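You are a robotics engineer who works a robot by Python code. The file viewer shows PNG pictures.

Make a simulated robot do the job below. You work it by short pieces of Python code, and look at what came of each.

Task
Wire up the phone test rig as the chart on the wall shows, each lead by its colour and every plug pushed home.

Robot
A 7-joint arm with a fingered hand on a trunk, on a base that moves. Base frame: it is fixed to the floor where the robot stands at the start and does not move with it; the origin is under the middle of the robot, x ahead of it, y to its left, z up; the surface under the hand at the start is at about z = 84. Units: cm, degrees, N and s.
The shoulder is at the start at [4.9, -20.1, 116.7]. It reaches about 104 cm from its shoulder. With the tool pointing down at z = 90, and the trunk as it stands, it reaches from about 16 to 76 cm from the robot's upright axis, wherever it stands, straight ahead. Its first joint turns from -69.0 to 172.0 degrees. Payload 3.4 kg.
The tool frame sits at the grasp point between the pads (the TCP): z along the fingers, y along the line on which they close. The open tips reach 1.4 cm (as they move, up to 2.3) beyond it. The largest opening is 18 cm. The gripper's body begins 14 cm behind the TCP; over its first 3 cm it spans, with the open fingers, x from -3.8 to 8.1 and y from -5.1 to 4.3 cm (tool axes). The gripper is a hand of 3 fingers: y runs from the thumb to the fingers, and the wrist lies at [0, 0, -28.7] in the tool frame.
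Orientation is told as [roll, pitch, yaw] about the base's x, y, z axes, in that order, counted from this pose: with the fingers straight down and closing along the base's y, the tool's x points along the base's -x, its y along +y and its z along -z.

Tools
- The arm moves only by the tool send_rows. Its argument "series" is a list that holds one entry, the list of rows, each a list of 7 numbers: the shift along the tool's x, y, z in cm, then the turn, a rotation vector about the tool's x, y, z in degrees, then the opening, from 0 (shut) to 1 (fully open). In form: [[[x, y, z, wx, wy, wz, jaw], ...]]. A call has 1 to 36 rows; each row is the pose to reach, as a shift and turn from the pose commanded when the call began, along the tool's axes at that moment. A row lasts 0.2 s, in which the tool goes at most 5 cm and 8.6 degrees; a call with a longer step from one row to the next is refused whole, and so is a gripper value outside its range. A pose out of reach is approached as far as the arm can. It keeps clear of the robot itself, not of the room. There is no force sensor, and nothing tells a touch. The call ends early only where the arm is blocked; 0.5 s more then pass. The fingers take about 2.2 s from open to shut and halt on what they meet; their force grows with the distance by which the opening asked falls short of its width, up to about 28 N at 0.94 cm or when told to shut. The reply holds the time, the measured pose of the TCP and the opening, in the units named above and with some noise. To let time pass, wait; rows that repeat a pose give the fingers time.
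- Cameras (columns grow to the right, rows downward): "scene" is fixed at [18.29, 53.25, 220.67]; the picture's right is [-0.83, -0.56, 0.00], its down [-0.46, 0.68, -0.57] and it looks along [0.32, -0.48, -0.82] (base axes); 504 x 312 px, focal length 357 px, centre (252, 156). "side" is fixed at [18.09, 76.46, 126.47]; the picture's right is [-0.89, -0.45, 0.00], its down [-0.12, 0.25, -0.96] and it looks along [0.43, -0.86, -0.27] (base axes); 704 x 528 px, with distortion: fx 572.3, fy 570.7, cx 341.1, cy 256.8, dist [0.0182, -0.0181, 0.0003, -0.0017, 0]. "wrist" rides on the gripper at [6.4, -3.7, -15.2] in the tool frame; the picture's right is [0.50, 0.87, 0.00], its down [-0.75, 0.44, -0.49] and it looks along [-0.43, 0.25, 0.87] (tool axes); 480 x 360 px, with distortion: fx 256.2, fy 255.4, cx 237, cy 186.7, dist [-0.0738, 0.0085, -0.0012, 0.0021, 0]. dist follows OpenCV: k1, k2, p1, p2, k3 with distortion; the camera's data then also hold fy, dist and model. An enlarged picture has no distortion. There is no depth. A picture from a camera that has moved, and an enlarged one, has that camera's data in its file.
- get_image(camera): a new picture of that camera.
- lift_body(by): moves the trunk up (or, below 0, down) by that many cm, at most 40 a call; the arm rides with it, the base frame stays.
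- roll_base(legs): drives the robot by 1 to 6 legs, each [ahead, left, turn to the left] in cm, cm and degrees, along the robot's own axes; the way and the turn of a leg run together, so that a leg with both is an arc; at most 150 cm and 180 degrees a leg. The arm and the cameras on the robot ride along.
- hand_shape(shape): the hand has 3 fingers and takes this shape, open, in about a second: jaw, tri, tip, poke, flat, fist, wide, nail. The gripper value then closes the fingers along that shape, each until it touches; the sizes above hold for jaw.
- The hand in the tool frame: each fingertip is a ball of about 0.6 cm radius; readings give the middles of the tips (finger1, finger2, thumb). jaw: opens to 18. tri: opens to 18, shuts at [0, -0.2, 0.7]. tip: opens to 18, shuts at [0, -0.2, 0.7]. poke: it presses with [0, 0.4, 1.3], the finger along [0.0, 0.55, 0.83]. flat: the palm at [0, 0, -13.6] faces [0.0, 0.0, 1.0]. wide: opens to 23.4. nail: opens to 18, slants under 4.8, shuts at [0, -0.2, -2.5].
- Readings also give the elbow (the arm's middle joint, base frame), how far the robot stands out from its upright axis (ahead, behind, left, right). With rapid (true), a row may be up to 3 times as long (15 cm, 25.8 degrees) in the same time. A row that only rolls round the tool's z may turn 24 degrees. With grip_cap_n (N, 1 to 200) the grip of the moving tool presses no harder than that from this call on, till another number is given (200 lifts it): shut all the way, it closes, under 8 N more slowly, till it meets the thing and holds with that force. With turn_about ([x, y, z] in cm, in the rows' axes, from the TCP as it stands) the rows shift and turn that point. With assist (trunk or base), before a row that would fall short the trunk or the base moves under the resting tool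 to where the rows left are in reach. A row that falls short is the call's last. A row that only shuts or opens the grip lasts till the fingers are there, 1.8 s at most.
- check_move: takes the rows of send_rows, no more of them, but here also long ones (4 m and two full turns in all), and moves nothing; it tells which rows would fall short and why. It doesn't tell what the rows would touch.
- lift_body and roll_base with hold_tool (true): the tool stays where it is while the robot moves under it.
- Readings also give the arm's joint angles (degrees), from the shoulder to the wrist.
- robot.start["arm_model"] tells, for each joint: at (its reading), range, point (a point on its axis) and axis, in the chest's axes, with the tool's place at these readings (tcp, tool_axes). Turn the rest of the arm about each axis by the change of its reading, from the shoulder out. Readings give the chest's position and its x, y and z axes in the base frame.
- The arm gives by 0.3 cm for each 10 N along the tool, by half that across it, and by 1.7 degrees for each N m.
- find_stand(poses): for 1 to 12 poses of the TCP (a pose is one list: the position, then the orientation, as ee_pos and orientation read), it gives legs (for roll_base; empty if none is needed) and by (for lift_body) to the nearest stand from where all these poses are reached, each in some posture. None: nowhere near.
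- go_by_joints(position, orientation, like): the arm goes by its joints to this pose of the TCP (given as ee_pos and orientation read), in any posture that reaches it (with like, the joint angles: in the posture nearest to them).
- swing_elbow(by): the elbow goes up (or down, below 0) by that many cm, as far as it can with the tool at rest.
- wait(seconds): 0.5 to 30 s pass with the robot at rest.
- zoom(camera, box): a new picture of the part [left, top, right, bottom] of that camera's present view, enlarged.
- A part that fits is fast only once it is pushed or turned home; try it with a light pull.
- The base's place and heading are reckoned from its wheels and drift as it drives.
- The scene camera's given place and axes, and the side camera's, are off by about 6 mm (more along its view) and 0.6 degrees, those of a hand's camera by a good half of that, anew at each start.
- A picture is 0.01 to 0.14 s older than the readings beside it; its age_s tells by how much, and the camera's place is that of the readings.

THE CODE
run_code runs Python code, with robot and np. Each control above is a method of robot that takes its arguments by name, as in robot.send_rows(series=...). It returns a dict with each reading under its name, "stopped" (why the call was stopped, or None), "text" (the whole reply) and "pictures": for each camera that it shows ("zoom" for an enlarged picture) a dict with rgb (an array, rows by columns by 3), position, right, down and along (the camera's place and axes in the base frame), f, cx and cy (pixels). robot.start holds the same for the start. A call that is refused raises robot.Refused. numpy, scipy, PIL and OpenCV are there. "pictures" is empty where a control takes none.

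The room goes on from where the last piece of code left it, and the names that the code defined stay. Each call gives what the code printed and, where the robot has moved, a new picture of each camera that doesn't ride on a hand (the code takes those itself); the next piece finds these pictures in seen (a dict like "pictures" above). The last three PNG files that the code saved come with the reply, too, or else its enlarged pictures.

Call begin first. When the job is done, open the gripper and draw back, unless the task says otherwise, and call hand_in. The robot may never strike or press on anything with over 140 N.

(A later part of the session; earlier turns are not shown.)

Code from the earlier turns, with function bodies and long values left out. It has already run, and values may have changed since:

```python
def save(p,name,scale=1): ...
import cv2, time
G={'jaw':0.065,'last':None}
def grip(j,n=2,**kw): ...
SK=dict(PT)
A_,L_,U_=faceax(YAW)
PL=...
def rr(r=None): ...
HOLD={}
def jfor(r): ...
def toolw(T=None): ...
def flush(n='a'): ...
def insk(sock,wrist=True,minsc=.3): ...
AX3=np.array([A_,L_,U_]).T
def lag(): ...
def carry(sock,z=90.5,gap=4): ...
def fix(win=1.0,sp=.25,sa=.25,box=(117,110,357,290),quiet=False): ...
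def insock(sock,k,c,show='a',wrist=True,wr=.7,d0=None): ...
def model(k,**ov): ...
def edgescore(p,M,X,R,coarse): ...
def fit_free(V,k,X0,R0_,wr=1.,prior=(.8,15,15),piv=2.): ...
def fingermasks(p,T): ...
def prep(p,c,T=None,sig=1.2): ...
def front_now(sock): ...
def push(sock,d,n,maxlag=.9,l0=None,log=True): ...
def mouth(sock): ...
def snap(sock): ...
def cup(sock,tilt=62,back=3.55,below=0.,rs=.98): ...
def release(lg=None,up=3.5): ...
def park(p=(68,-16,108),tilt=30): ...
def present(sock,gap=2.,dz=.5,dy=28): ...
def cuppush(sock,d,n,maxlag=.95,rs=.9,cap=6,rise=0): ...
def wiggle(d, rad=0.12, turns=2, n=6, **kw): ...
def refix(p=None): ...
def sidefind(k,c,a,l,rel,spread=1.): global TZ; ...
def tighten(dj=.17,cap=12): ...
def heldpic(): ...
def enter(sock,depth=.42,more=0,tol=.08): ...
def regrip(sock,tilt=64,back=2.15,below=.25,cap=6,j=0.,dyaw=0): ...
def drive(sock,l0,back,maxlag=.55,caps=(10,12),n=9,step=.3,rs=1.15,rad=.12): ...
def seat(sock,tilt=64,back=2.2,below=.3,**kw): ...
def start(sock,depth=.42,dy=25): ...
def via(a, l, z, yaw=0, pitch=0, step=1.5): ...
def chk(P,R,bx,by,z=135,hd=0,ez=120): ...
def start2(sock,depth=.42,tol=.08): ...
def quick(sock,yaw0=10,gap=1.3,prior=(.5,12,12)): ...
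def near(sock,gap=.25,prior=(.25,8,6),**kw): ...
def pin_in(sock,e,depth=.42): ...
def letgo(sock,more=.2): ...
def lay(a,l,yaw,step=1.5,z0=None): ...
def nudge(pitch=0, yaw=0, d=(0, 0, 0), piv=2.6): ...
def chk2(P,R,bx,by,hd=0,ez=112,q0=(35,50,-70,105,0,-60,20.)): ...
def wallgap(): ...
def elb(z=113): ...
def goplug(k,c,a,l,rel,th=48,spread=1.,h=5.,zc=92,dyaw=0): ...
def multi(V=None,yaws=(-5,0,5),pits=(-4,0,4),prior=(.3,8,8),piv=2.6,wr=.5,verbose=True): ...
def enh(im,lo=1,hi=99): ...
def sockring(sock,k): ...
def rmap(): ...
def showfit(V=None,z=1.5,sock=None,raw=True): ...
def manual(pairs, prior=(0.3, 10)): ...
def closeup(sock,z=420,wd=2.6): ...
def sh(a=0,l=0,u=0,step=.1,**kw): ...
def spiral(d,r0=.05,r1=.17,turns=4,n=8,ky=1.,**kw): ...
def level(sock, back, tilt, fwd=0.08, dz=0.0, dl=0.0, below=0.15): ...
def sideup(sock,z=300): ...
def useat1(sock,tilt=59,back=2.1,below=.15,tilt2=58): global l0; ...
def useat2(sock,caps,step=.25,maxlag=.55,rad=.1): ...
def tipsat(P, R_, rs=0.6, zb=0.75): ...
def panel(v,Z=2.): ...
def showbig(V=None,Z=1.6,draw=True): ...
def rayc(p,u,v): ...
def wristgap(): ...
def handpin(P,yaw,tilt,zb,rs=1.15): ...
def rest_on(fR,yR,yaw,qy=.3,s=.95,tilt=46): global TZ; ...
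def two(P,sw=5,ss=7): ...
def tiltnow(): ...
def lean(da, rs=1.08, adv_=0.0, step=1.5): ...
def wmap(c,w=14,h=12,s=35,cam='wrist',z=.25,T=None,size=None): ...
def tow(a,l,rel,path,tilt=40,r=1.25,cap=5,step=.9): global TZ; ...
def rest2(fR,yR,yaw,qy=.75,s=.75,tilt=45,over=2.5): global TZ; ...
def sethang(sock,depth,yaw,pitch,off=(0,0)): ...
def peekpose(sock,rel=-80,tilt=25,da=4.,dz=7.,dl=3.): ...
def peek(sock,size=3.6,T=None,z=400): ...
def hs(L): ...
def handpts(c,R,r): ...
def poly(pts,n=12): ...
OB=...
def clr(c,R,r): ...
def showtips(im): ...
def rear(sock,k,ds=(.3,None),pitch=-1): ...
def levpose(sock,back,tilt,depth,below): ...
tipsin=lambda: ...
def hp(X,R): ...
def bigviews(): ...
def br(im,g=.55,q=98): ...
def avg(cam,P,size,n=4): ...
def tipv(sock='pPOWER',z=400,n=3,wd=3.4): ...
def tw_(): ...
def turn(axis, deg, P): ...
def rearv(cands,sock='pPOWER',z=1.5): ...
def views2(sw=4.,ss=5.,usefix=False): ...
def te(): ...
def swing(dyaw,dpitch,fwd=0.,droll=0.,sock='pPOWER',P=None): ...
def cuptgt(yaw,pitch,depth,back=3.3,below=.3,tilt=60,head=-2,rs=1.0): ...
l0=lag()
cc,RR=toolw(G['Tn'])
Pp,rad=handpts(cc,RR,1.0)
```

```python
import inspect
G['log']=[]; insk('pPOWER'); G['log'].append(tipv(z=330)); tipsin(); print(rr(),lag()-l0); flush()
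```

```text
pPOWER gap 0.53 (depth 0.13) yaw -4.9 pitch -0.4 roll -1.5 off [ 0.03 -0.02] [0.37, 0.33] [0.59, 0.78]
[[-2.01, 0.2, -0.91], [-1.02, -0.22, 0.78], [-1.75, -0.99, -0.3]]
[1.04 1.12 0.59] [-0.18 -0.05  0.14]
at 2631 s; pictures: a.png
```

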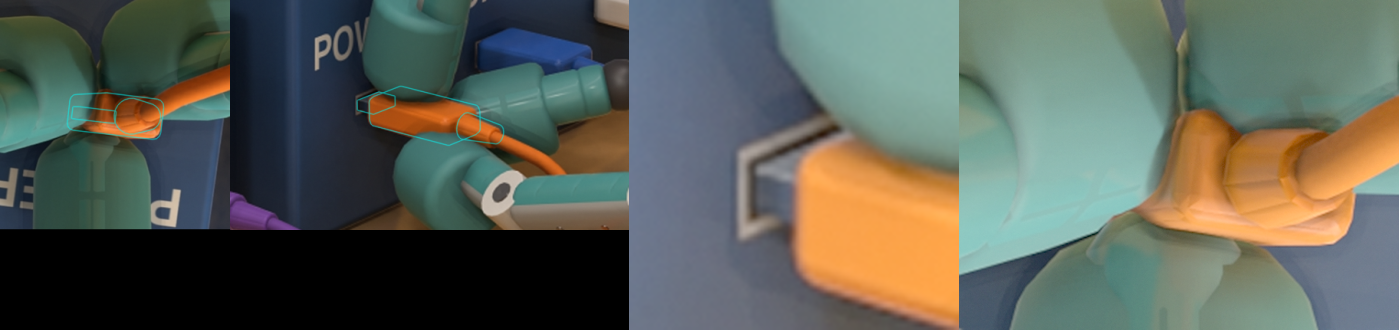

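```python
G['log']=[]
swing(3.5,0,fwd=.05); G['log'].append(tipv(z=300)); print(rr(),lag()-l0)
grip(0.,2,grip_cap_n=8); sh(a=.12,step=.06); G['log'].append(tipv(z=300)); print(rr(),lag()-l0)
insk('pPOWER'); tipsin(); flush()
```

```text
new tilt 61.5 shift [ 0.07 -0.17  0.  ] {'aud': 5.6, 'purL': 5.4, 'blC': 10.2, 'blL': 4.5, 'blA': -0.2, 'blR': -0.0, 'purR': 0.4, 'panel': 0.3}
[0.85 1.03 0.59] [-0.17 -0.14  0.16]
[0.85 1.03 0.59] [-0.27 -0.14  0.19]
pPOWER gap 0.49 (depth 0.17) yaw -0.5 pitch 0.1 roll 2.9 off [ 0.02 -0.04] [0.29, 0.33] [0.54, 0.81]
[[-1.91, -0.09, -0.72], [-1.14, -0.16, 0.85], [-1.72, -1.05, -0.13]]
at 2633 s; pictures: scene, side, a.png
```

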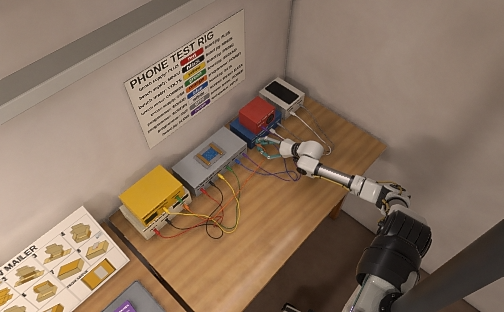

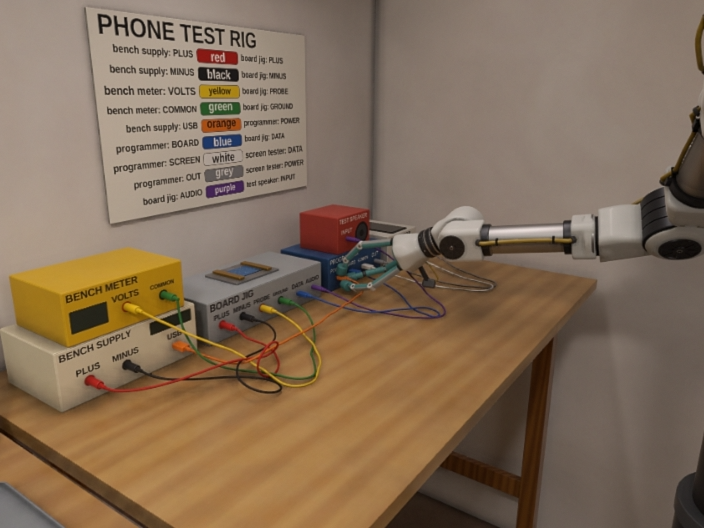

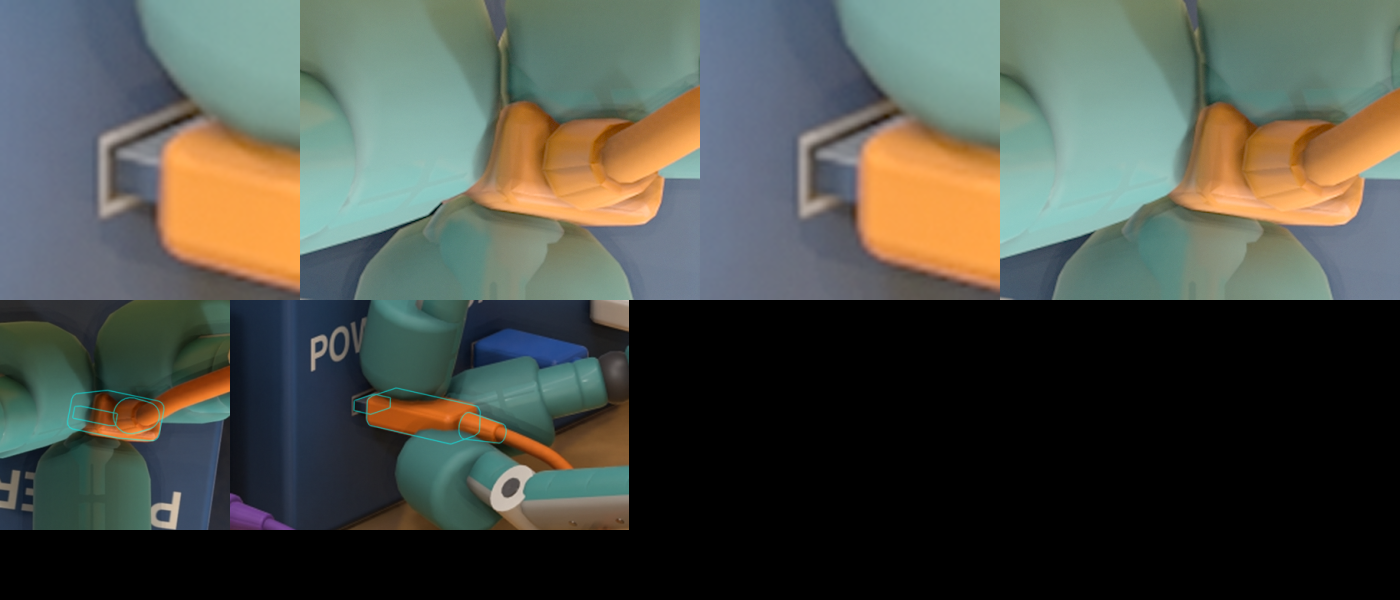

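```python
G['log']=[]
grip(0.,2,grip_cap_n=10); print(rr()); sh(a=.15,step=.05); G['log'].append(tipv(z=300)); print(rr(),lag()-l0)
insk('pPOWER'); tipsin(); flush()
```

```text
[0.77 1.   0.41]
[0.77 1.   0.41] [-0.3  -0.16  0.25]
pPOWER gap 0.48 (depth 0.18) yaw -1.7 pitch -1.1 roll -0.8 off [ 0.03 -0.03] [0.28, 0.29] [0.44, 0.8]
[[-1.77, -0.33, -0.73], [-1.07, -0.22, 0.8], [-1.59, -0.95, -0.16]]
at 2634 s; pictures: scene, side, a.png
```

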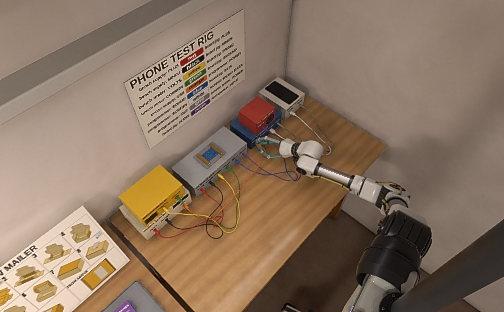

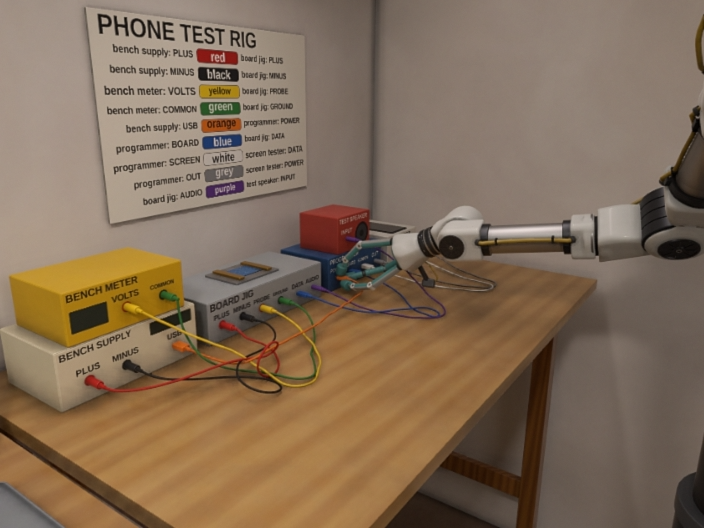

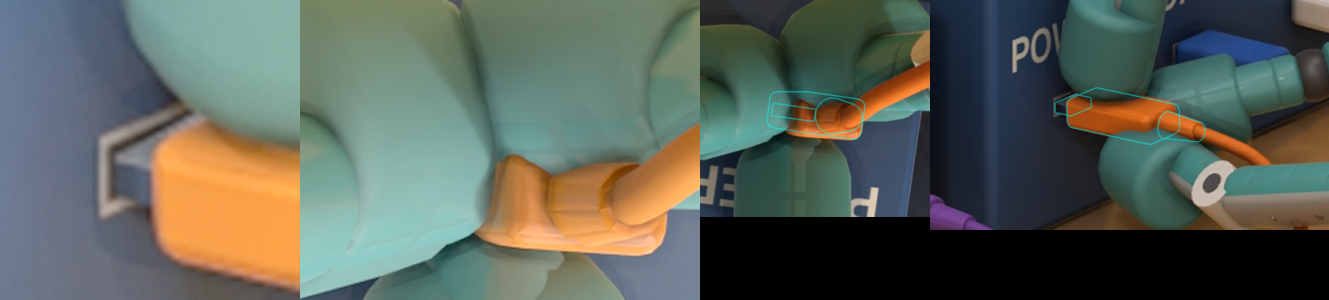

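```python
G['log']=[]
grip(0.,3,grip_cap_n=12.5); G['log'].append(tipv(z=300)); print(rr(),lag()-l0)
insk('pPOWER'); tipsin(); flush()
```

```text
[0.77 1.09 0.24] [-0.25 -0.2   0.29]
pPOWER gap 0.44 (depth 0.22) yaw -0.7 pitch -0.3 roll -2.1 off [-0.   -0.02] [0.16, 0.28] [0.32, 0.81]
[[-1.89, -0.46, -0.66], [-1.04, -0.09, 0.9], [-1.63, -0.78, 0.03]]
at 2635 s; pictures: scene, side, a.png
```

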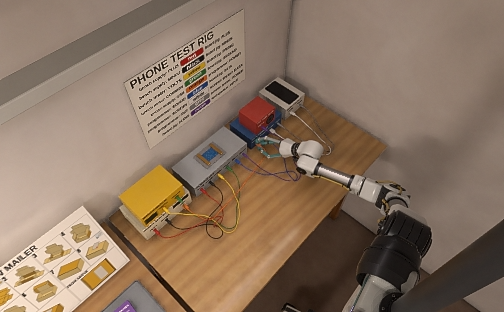

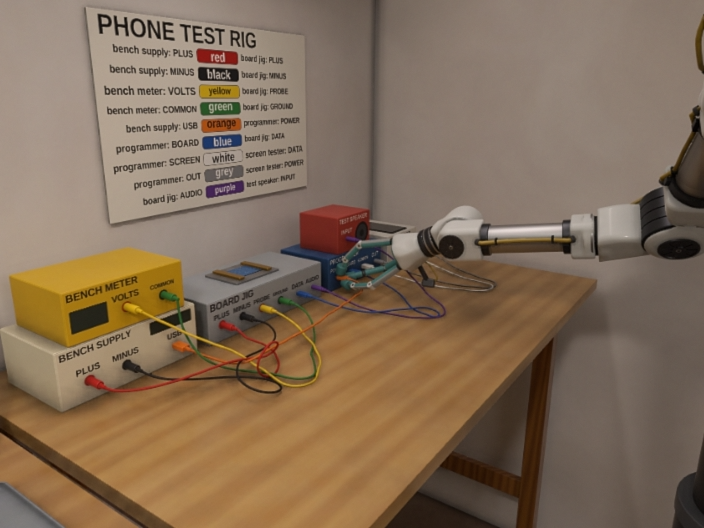

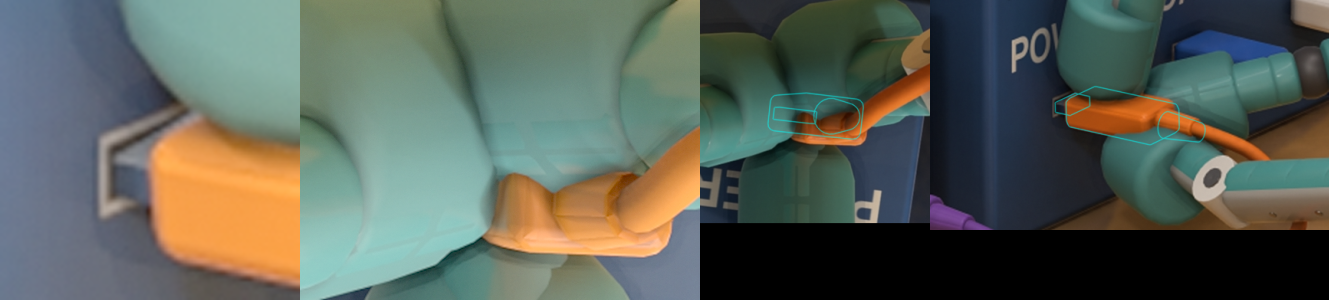

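```python
G['log']=[]
sh(a=.15,u=.03,step=.05); G['log'].append(tipv(z=300)); print(rr(),lag()-l0)
insk('pPOWER'); tipsin(); flush()
```

```text
[0.77 1.09 0.24] [-0.38 -0.2   0.28]
pPOWER gap 0.45 (depth 0.21) yaw -1.4 pitch -0.0 roll -2.7 off [ 0.01 -0.01] [0.2, 0.26] [0.32, 0.78]
[[-1.85, -0.5, -0.64], [-0.99, -0.13, 0.92], [-1.58, -0.82, 0.05]]
at 2636 s; pictures: scene, side, a.png
```

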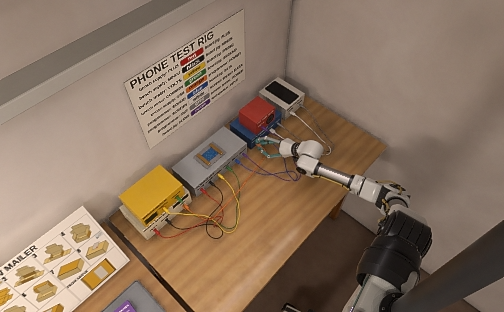

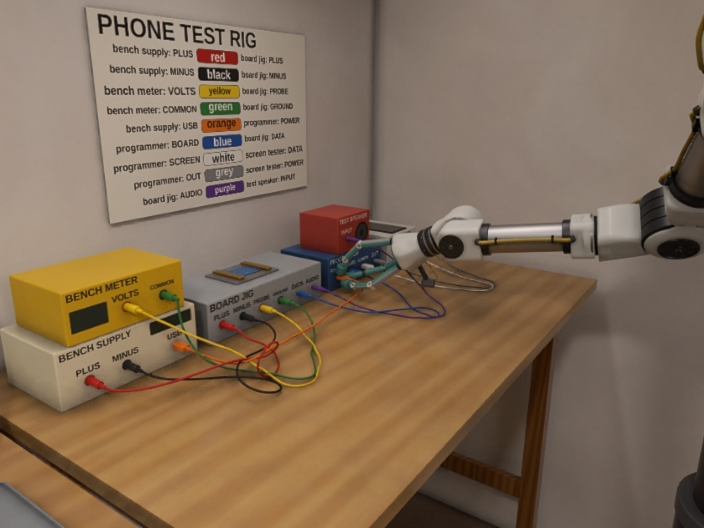

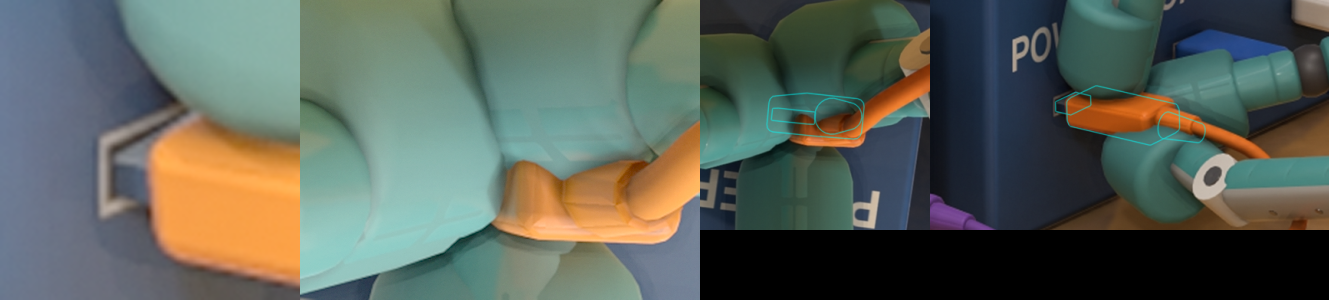

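```python
G['log']=[]
wiggle(.12,rad=.07,turns=1); G['log'].append(tipv(z=300)); print(rr(),lag()-l0)
insk('pPOWER'); tipsin(); flush()
```

```text
[0.77 0.95 0.24] [-0.39 -0.22  0.33]
pPOWER gap 0.41 (depth 0.25) yaw -0.9 pitch -0.1 roll -4.1 off [0.01 0.01] [0.2, 0.22] [0.3, 0.81]
[[-1.8, -0.47, -0.62], [-1.09, -0.08, 0.81], [-1.53, -0.81, 0.06]]
at 2638 s; pictures: scene, side, a.png
```

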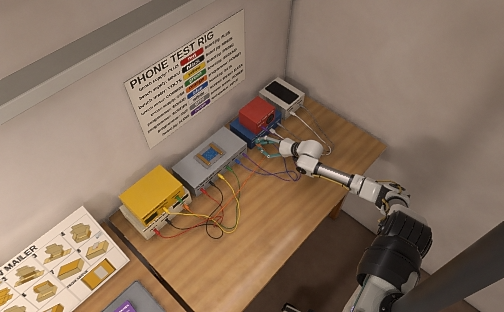

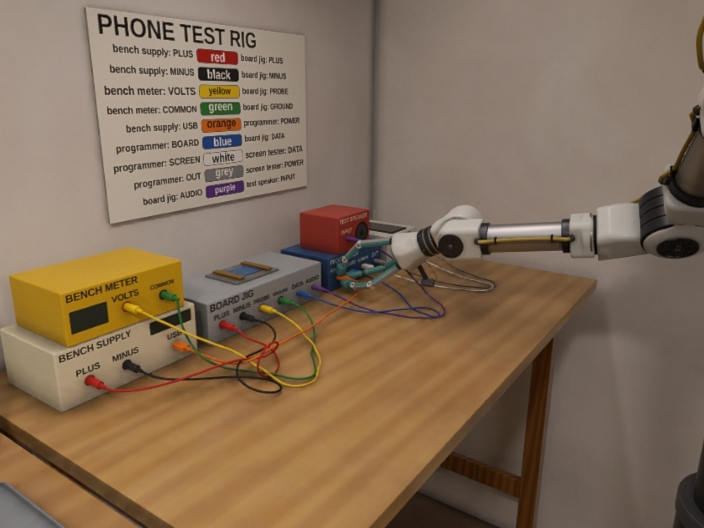

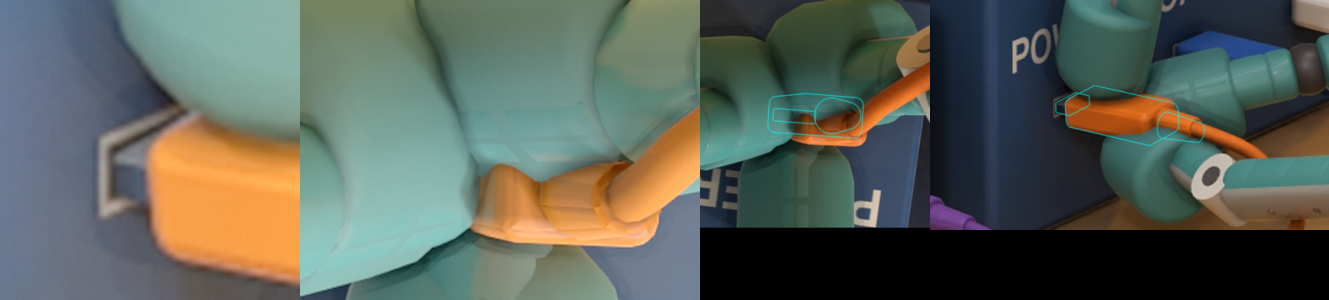

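```python
G['log']=[]
wiggle(.15,rad=.09,turns=1); G['log'].append(tipv(z=300)); print(rr(),lag()-l0,G['nfix'])
insk('pPOWER'); tipsin(); flush()
```

```text
[0.8  0.96 0.24] [-0.47 -0.2   0.36] 10
pPOWER gap 0.40 (depth 0.26) yaw -1.2 pitch -0.4 roll -4.1 off [ 0. -0.] [0.19, 0.21] [0.32, 0.82]
[[-1.64, -0.62, -0.66], [-1.05, -0.05, 0.85], [-1.47, -0.8, 0.09]]
at 2639 s; pictures: scene, side, a.png
```

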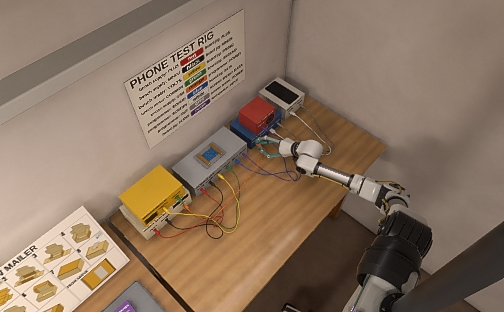

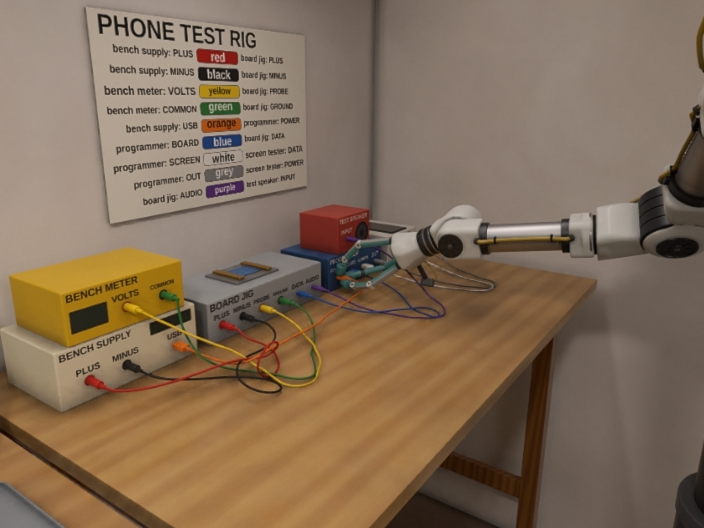

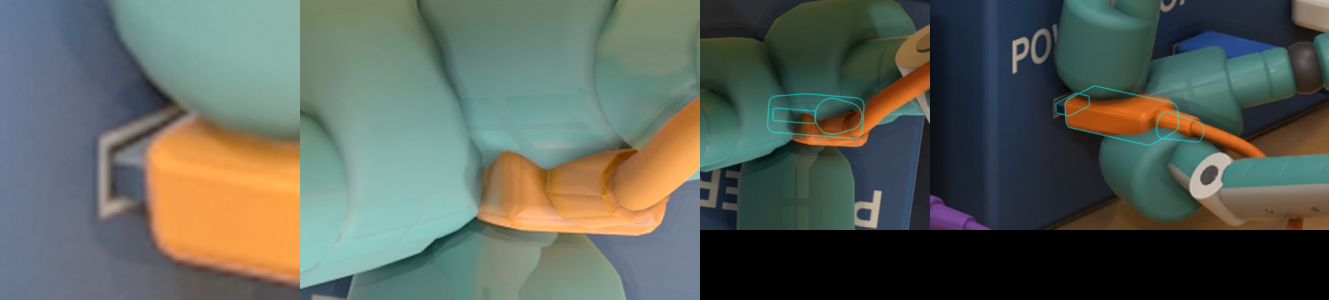

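```python
G['log']=[]
swing(1.,0,droll=5.); G['log'].append(tipv(z=300)); print(rr(),lag()-l0,G['nfix'])
wiggle(.1,rad=.09,turns=1); G['log'].append(tipv(z=300)); print(rr(),lag()-l0,G['nfix'])
insk('pPOWER'); tipsin(); flush()
```

```text
new tilt 62.5 shift [ 0.01 -0.07 -0.05] {'aud': 5.6, 'purL': 5.6, 'blC': 10.3, 'blL': 5.0, 'blA': -0.6, 'blR': -0.4, 'purR': 0.4, 'panel': -0.1}
[0.8  0.96 0.24] [-0.33 -0.32  0.37] 14
[0.8  0.96 0.24] [-0.29 -0.32  0.38] 14
pPOWER gap 0.26 (depth 0.40) yaw 0.6 pitch -0.9 roll -0.3 off [ 0.04 -0.01] [0.17, 0.24] [0.37, 0.76]
[[-1.5, -0.74, -0.66], [-0.9, -0.21, 0.86], [-1.33, -0.94, 0.08]]
at 2642 s; pictures: scene, side, a.png
```

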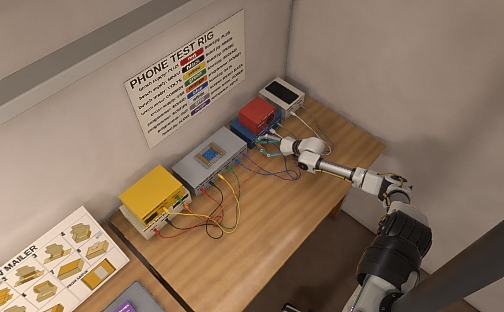

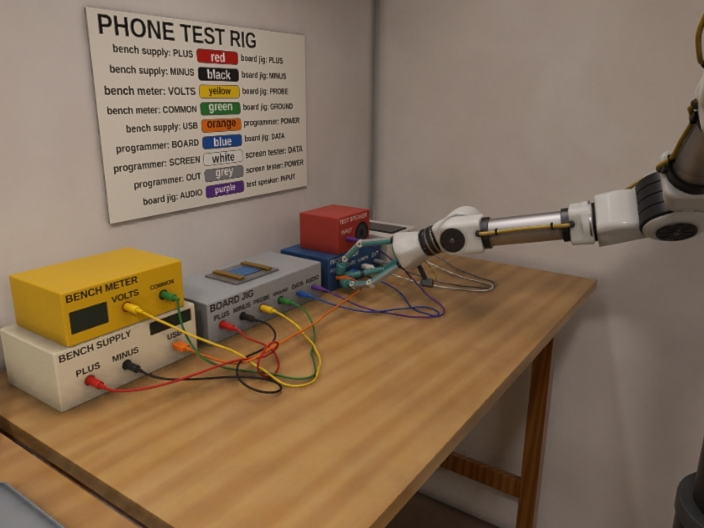

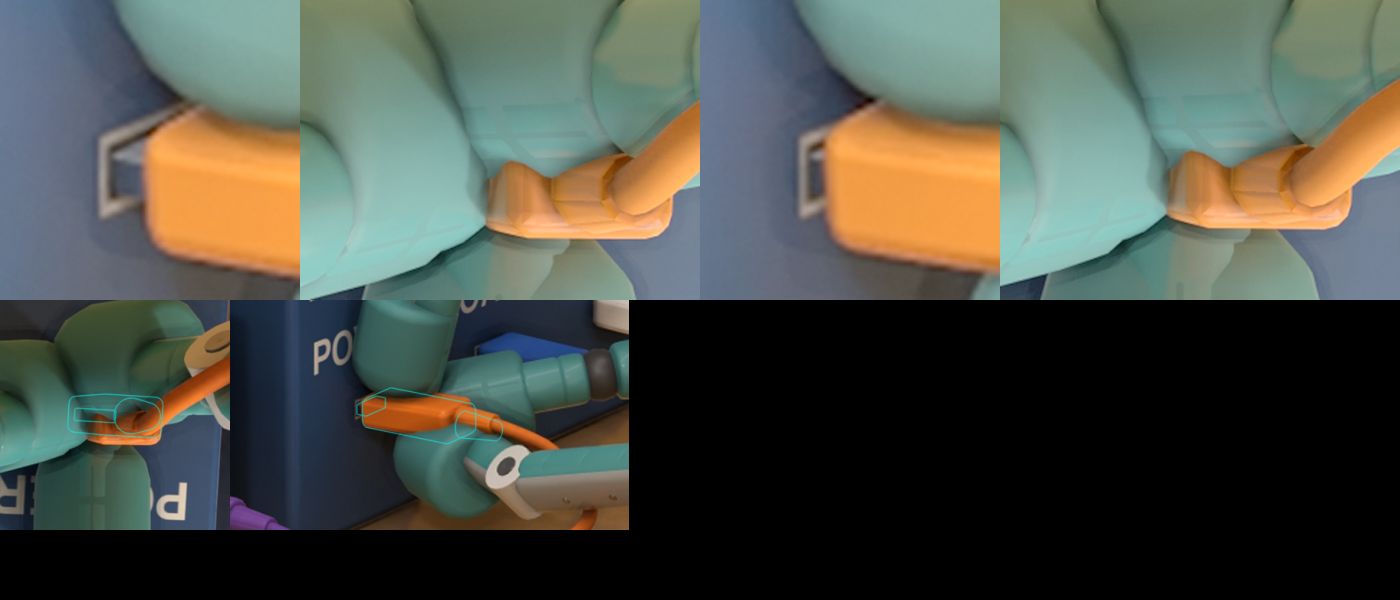

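```python
G['log']=[]
wiggle(.18,rad=.08,turns=1); G['log'].append(tipv(z=300)); print(rr(),lag()-l0,G['nfix'])
insk('pPOWER'); tipsin(); flush()
```

```text
[0.8  0.96 0.24] [-0.3  -0.31  0.37] 15
pPOWER gap 0.12 (depth 0.54) yaw -0.1 pitch 1.6 roll 2.2 off [0.01 0.  ] [0.19, 0.23] [0.32, 0.69]
[[-1.49, -0.75, -0.58], [-0.84, -0.14, 0.89], [-1.28, -0.91, 0.17]]
at 2644 s; pictures: scene, side, a.png
```

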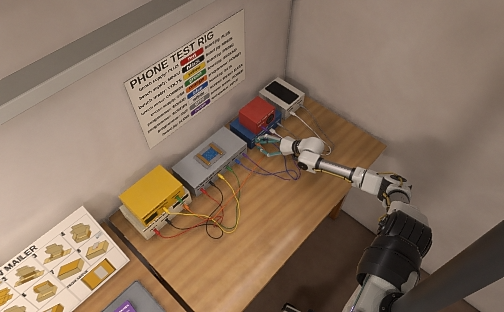

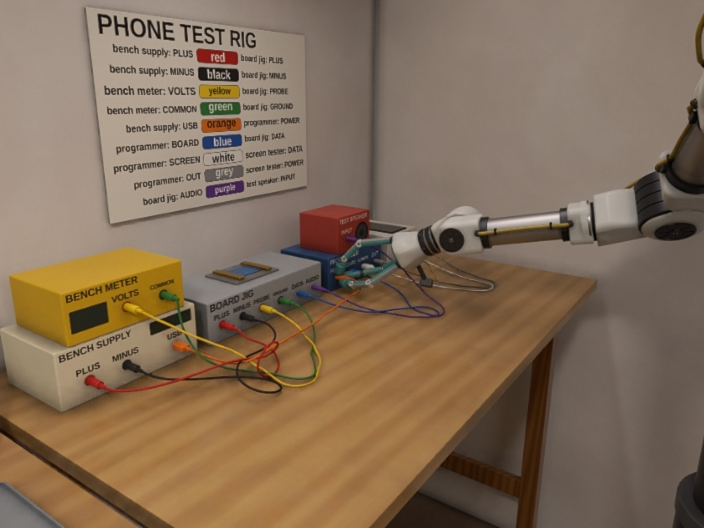

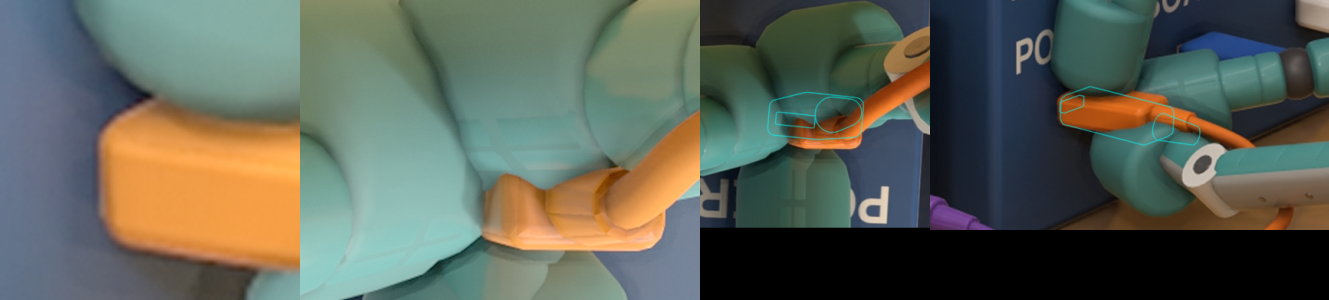

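```python
G['log']=[]
sh(u=-.08,l=-.03,step=.05)
wiggle(.2,rad=.06,turns=1); G['log'].append(tipv(z=300)); print(rr(),lag()-l0,G['nfix'])
insk('pPOWER'); tipsin(); flush()
```

```text
[0.8  0.86 0.18] [-0.42 -0.29  0.46] 15
pPOWER gap 0.12 (depth 0.54) yaw 0.0 pitch 1.8 roll 1.8 off [ 0.01 -0.01] [0.19, 0.21] [0.31, 0.69]
[[-1.41, -0.76, -0.56], [-0.86, -0.22, 0.87], [-1.3, -0.82, 0.14]]
at 2646 s; pictures: scene, side, a.png
```

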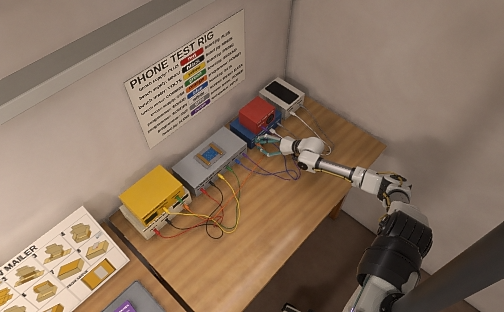

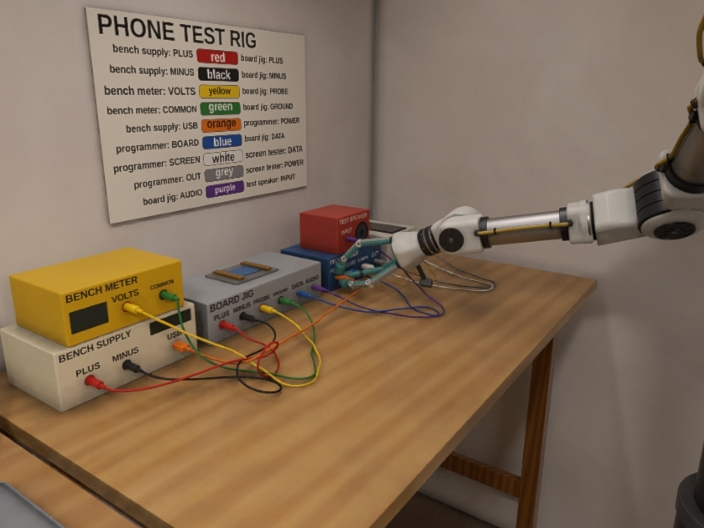

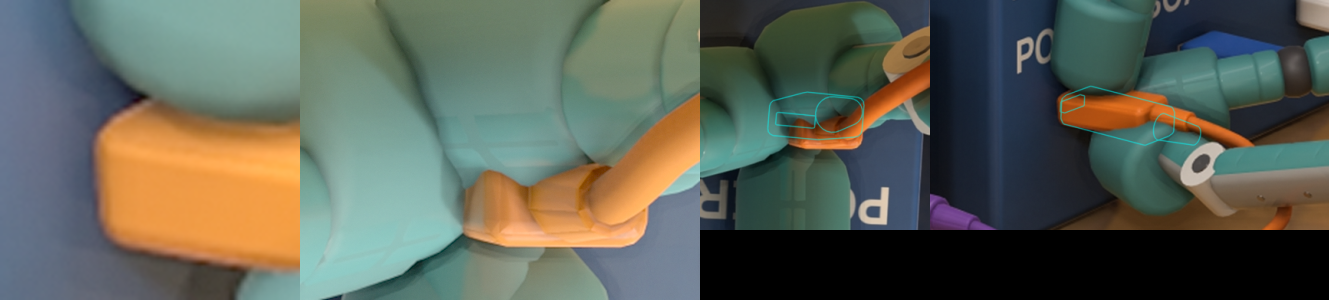

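```python
G['log']=[]
def sidez(sock,wd=4.,z=400,n=3):
    a=avg('side',SK[sock]-A_*1.,wd,n); return cv2.resize(br(a['rgb']),(z*4//3,z),interpolation=cv2.INTER_CUBIC)
G['log'].append(sidez('pPOWER',z=330))
sh(u=-.15,step=.05); wiggle(.03,rad=.06,turns=1); G['log'].append(sidez('pPOWER',z=330)); G['log'].append(tipv(z=300)); print(rr(),lag()-l0,G['nfix'])
insk('pPOWER'); tipsin(); flush()
```

```text
[0.8  0.98 0.18] [-0.44 -0.3   0.59] 15
pPOWER gap 0.45 (depth 0.21) yaw 0.4 pitch 2.6 roll 0.7 off [0.01 0.01] [0.18, 0.16] [0.36, 0.71]
[[-1.08, -0.74, -0.59], [-0.52, -0.01, 0.83], [-0.96, -0.82, 0.1]]
at 2649 s; pictures: scene, side, a.png
```

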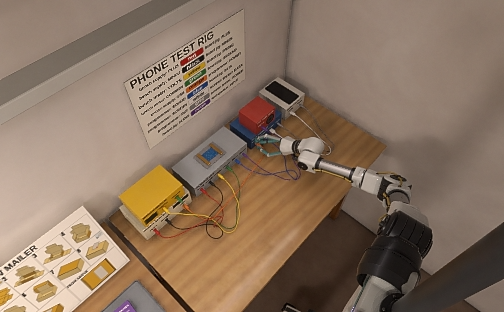

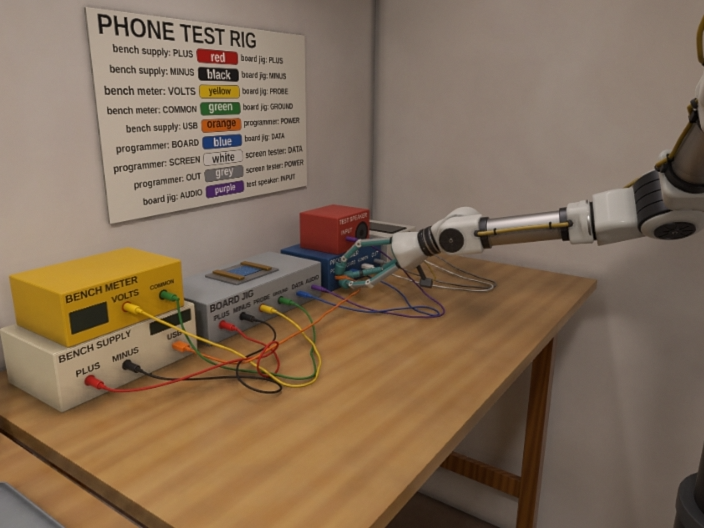

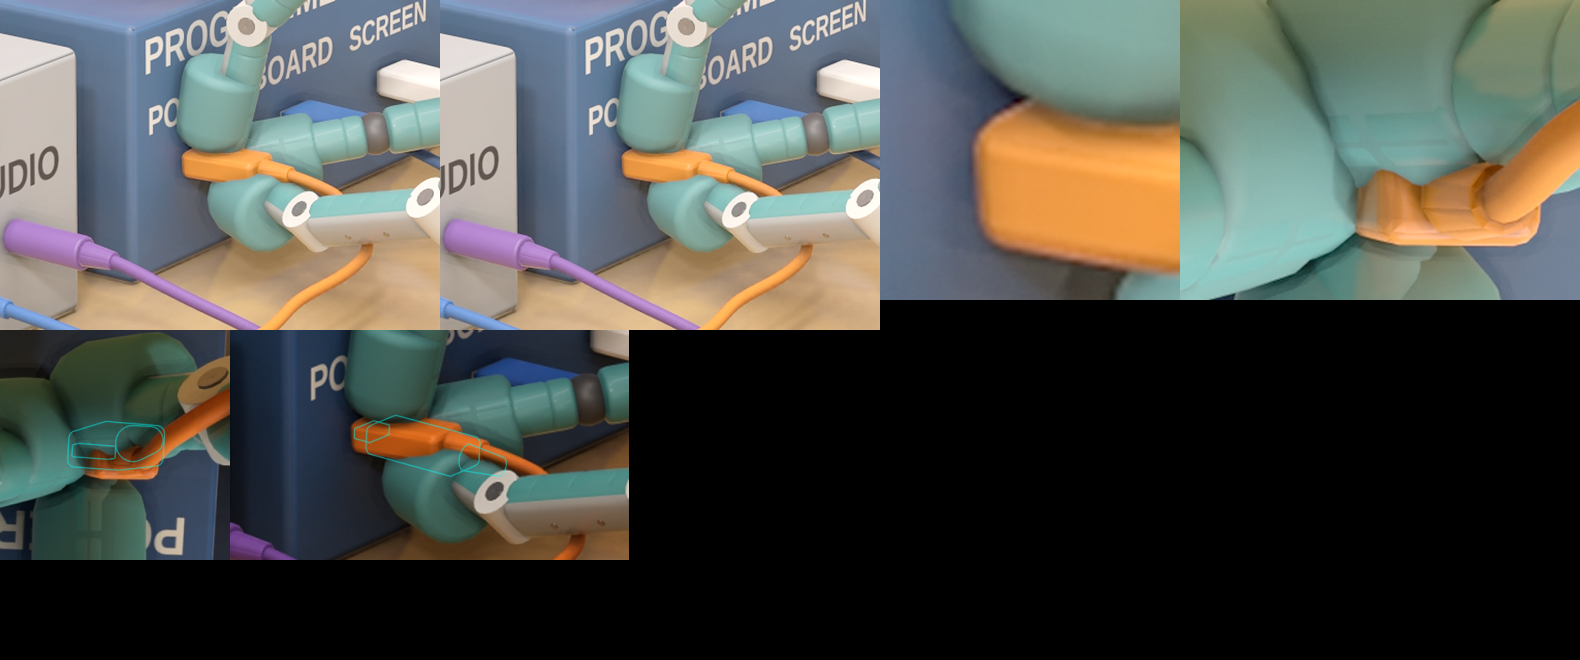

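```python
G['log']=[]
sh(a=-.25,u=.3,l=-.08,step=.08); G['log'].append(sidez('pPOWER',z=300)); G['Tn']=fix(quiet=True)[0]; print(rr(),lag()-l0)
grip(0.,3,grip_cap_n=5); G['log'].append(sidez('pPOWER',z=300)); G['Tn']=fix(quiet=True)[0]; print(rr(),lag()-l0)
grip(jfor(1.5),3,grip_cap_n=5); G['log'].append(sidez('pPOWER',z=300)); G['log'].append(tipv(z=300)); print(rr(),lag()-l0, tw_())
flush()
```

```text
[0.8  0.98 0.18] [-0.21 -0.22  0.31]
[0.84 0.94 0.39] [-0.2  -0.18  0.23]
[1.49 1.31 1.61] [-0.24 -0.09 -0.07] [[-1.74, 0.64, -1.07], [-0.72, -0.28, 0.88], [-1.17, -1.99, -0.99]]
at 2653 s; pictures: scene, side, a.png
```

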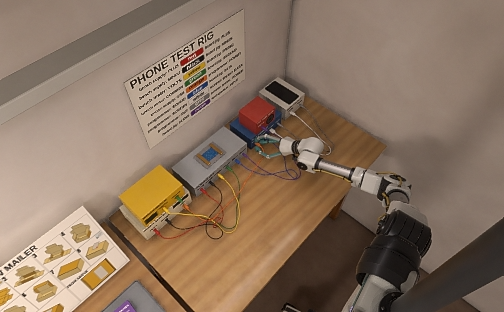

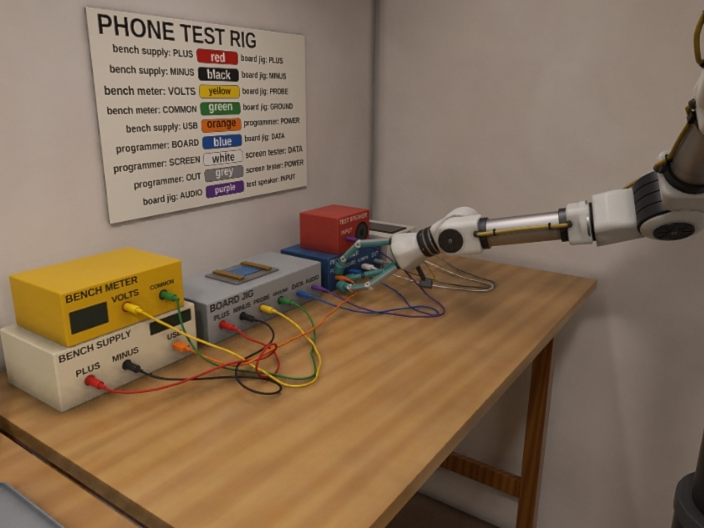

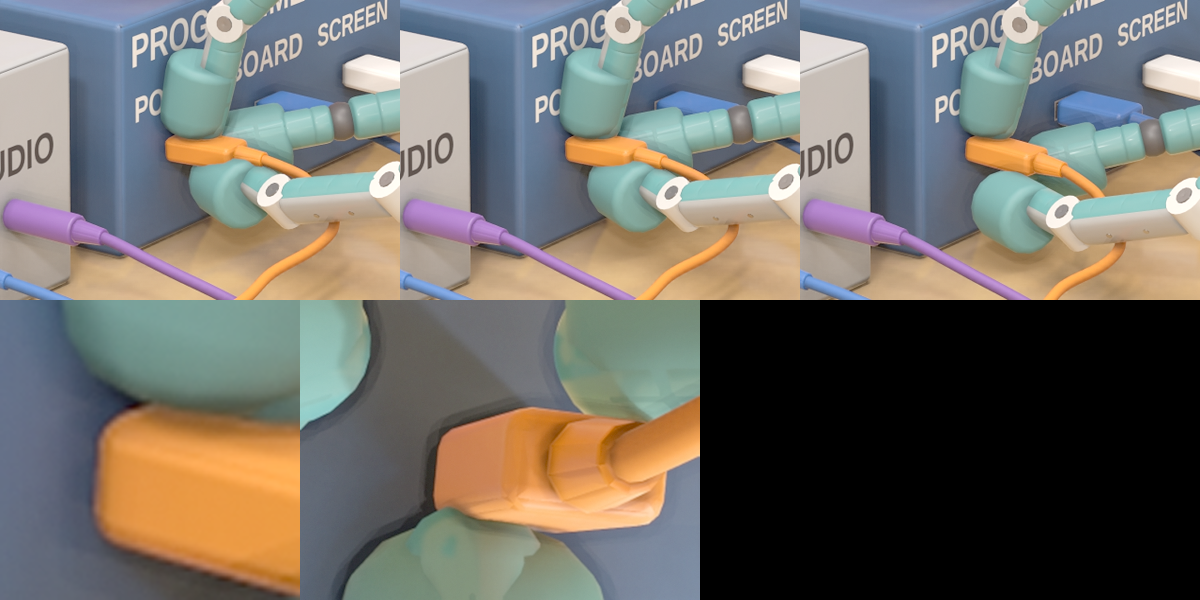

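```python
G['log']=[]
sh(a=-.7,u=.15,l=.3,step=.15); grip(jfor(2.0),3,grip_cap_n=5); G['Tn']=fix(quiet=True)[0]; print(rr(),lag()-l0,tw_(),clr(*toolw(G['Tn']),2.0))
G['log'].append(sidez('pPOWER',z=300,wd=6)); G['log'].append(tipv(z=300,wd=6)); flush()
```

```text
[2.15 2.17 2.07] [-0.05 -0.17 -0.13] [[-2.58, 1.38, -1.26], [-0.7, 0.04, 1.66], [-1.7, -2.2, -1.05]] {'aud': 5.1, 'purL': 4.8, 'blC': 9.7, 'blL': 4.7, 'blA': -0.7, 'blR': -0.8, 'purR': 0.3, 'panel': -0.5}
at 2656 s; pictures: scene, side, a.png
```

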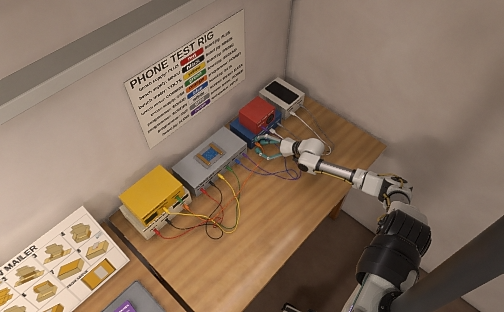

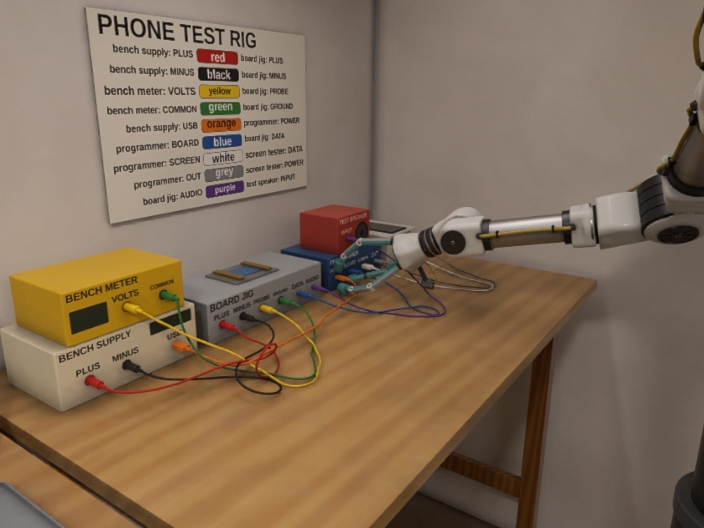

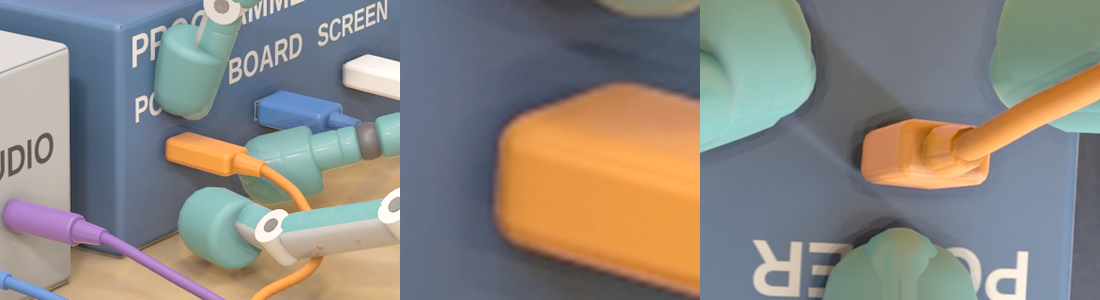

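```python
G['log']=[]
sh(a=-.6,u=.4,l=.4,step=.2); sh(a=-.8,u=1.8,l=.1,step=.4); G['log'].append(sidez('pPOWER',z=300,wd=7))
sh(a=-2.5,u=2,step=.6); G['log'].append(sidez('pPOWER',z=300,wd=7))
HOLD.update(k='C',c='orange'); insk('pPOWER'); HOLD.update(k='A',c='blue'); insk('pBOARD'); flush(); print(G['last']['elbow'] if 'elbow' in G['last'] else G['last'].keys())
```

```text
pPOWER gap 0.08 (depth 0.58) yaw -1.4 pitch 1.8 roll 1.0 off [0.06 0.02] [0.92, 0.99] [0.38, 0.93]
pBOARD gap 0.12 (depth 0.78) yaw 2.0 pitch 1.6 roll -0.3 off [0.05 0.02] [0.84, 0.22] [0.35, 0.08]
[7.08, -27.54, 110.1]
at 2662 s; pictures: scene, side, a.png
```

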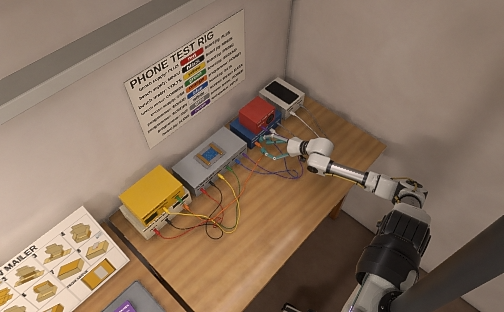

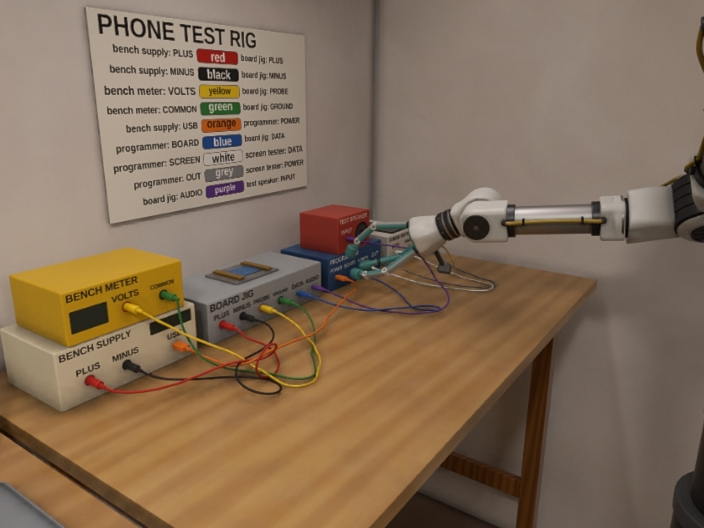

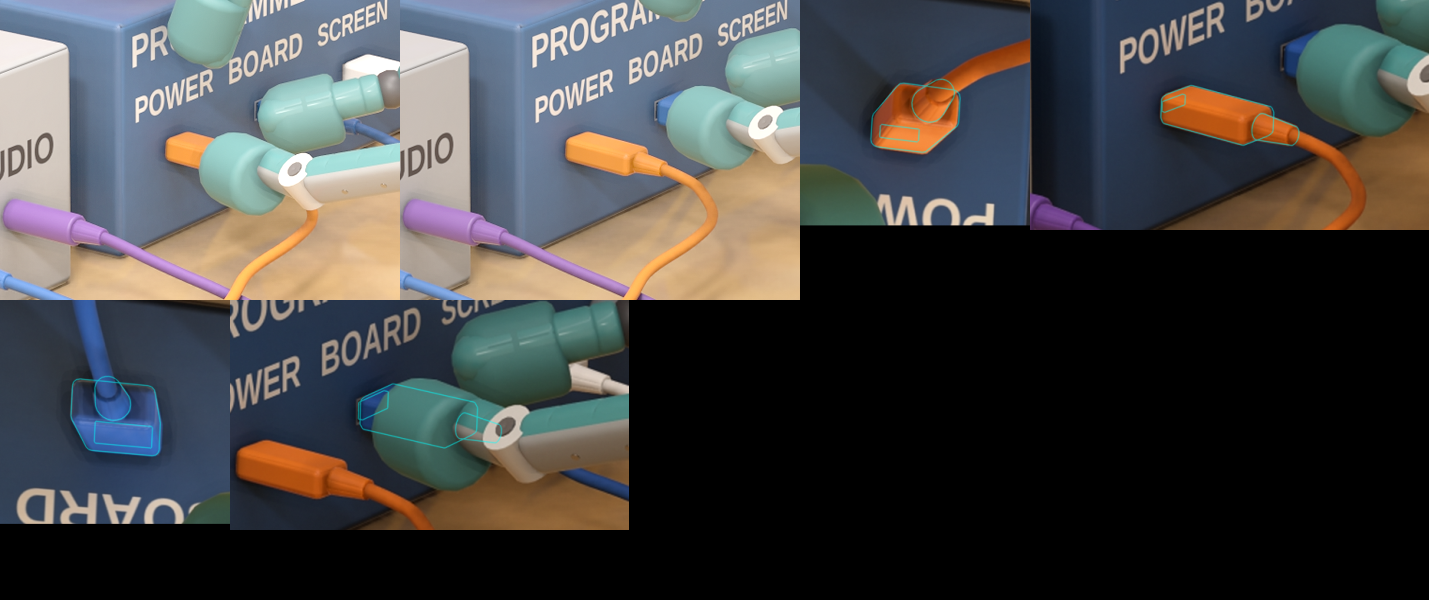

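```python
print(PL['A'],PL['C']); 
for k,(Q,q) in OB.items(): print(k,q,(Q@AX3)[::max(1,len(Q)//6)].round(1).tolist())
a=avg('side',SK['pBOARD']-A_*8+U_*2,28,2); b=robot.get_image(camera='wrist')['pictures']['wrist']['rgb']
save(np.hstack([cv2.resize(br(a['rgb']),(880,660),interpolation=cv2.INTER_CUBIC),cv2.resize(br(b[::-1,::-1]),(880,660),interpolation=cv2.INTER_CUBIC)]),'a.png')
```

```text
{'w': 1.55, 'h': 0.87, 'pin': 0.9, 'pw': 1.2, 'ph': 0.45, 'L': 2.6} {'w': 1.26, 'h': 0.75, 'pin': 0.66, 'pw': 0.83, 'ph': 0.26, 'L': 2.6}
aud 0.5 [[77.9, -12.0, 87.1], [77.2, -12.0, 87.1], [76.6, -12.0, 87.1], [75.9, -12.0, 87.1], [75.3, -12.0, 87.1], [74.6, -12.0, 87.1]]
purL 0.2 [[74.3, -12.0, 87.1], [72.0, -12.0, 86.1], [70.0, -12.0, 85.3], [67.3, -12.3, 84.8], [65.0, -12.5, 84.3], [59.5, -13.3, 84.2]]
blC 0.65 [[77.9, -7.0, 87.1], [77.2, -7.0, 87.1], [76.6, -7.0, 87.1], [75.9, -7.0, 87.1], [75.3, -7.0, 87.1], [74.6, -7.0, 87.1]]
blL 0.2 [[74.3, -7.0, 87.1], [71.4, -7.9, 86.1], [69.0, -8.7, 85.2], [65.7, -10.5, 84.9], [63.0, -12.0, 84.6], [59.7, -15.8, 84.6]]
blA 0.8 [[77.9, -26.0, 87.1], [77.2, -26.0, 87.1], [76.6, -26.0, 87.1], [75.9, -26.0, 87.1], [75.3, -26.0, 87.1], [74.6, -26.0, 87.1]]
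blR 0.2 [[74.3, -26.0, 87.1], [71.4, -25.8, 86.1], [69.0, -25.7, 85.2], [65.7, -24.6, 84.7], [63.0, -23.7, 84.2], [59.7, -21.4, 84.1]]
purR 0.3 [[77.9, -24.5, 94.0], [75.3, -24.5, 94.0], [72.7, -24.7, 93.1], [70.0, -25.0, 91.5], [66.4, -25.0, 88.6], [62.5, -24.6, 86.3]]
at 2662 s; pictures: a.png
```

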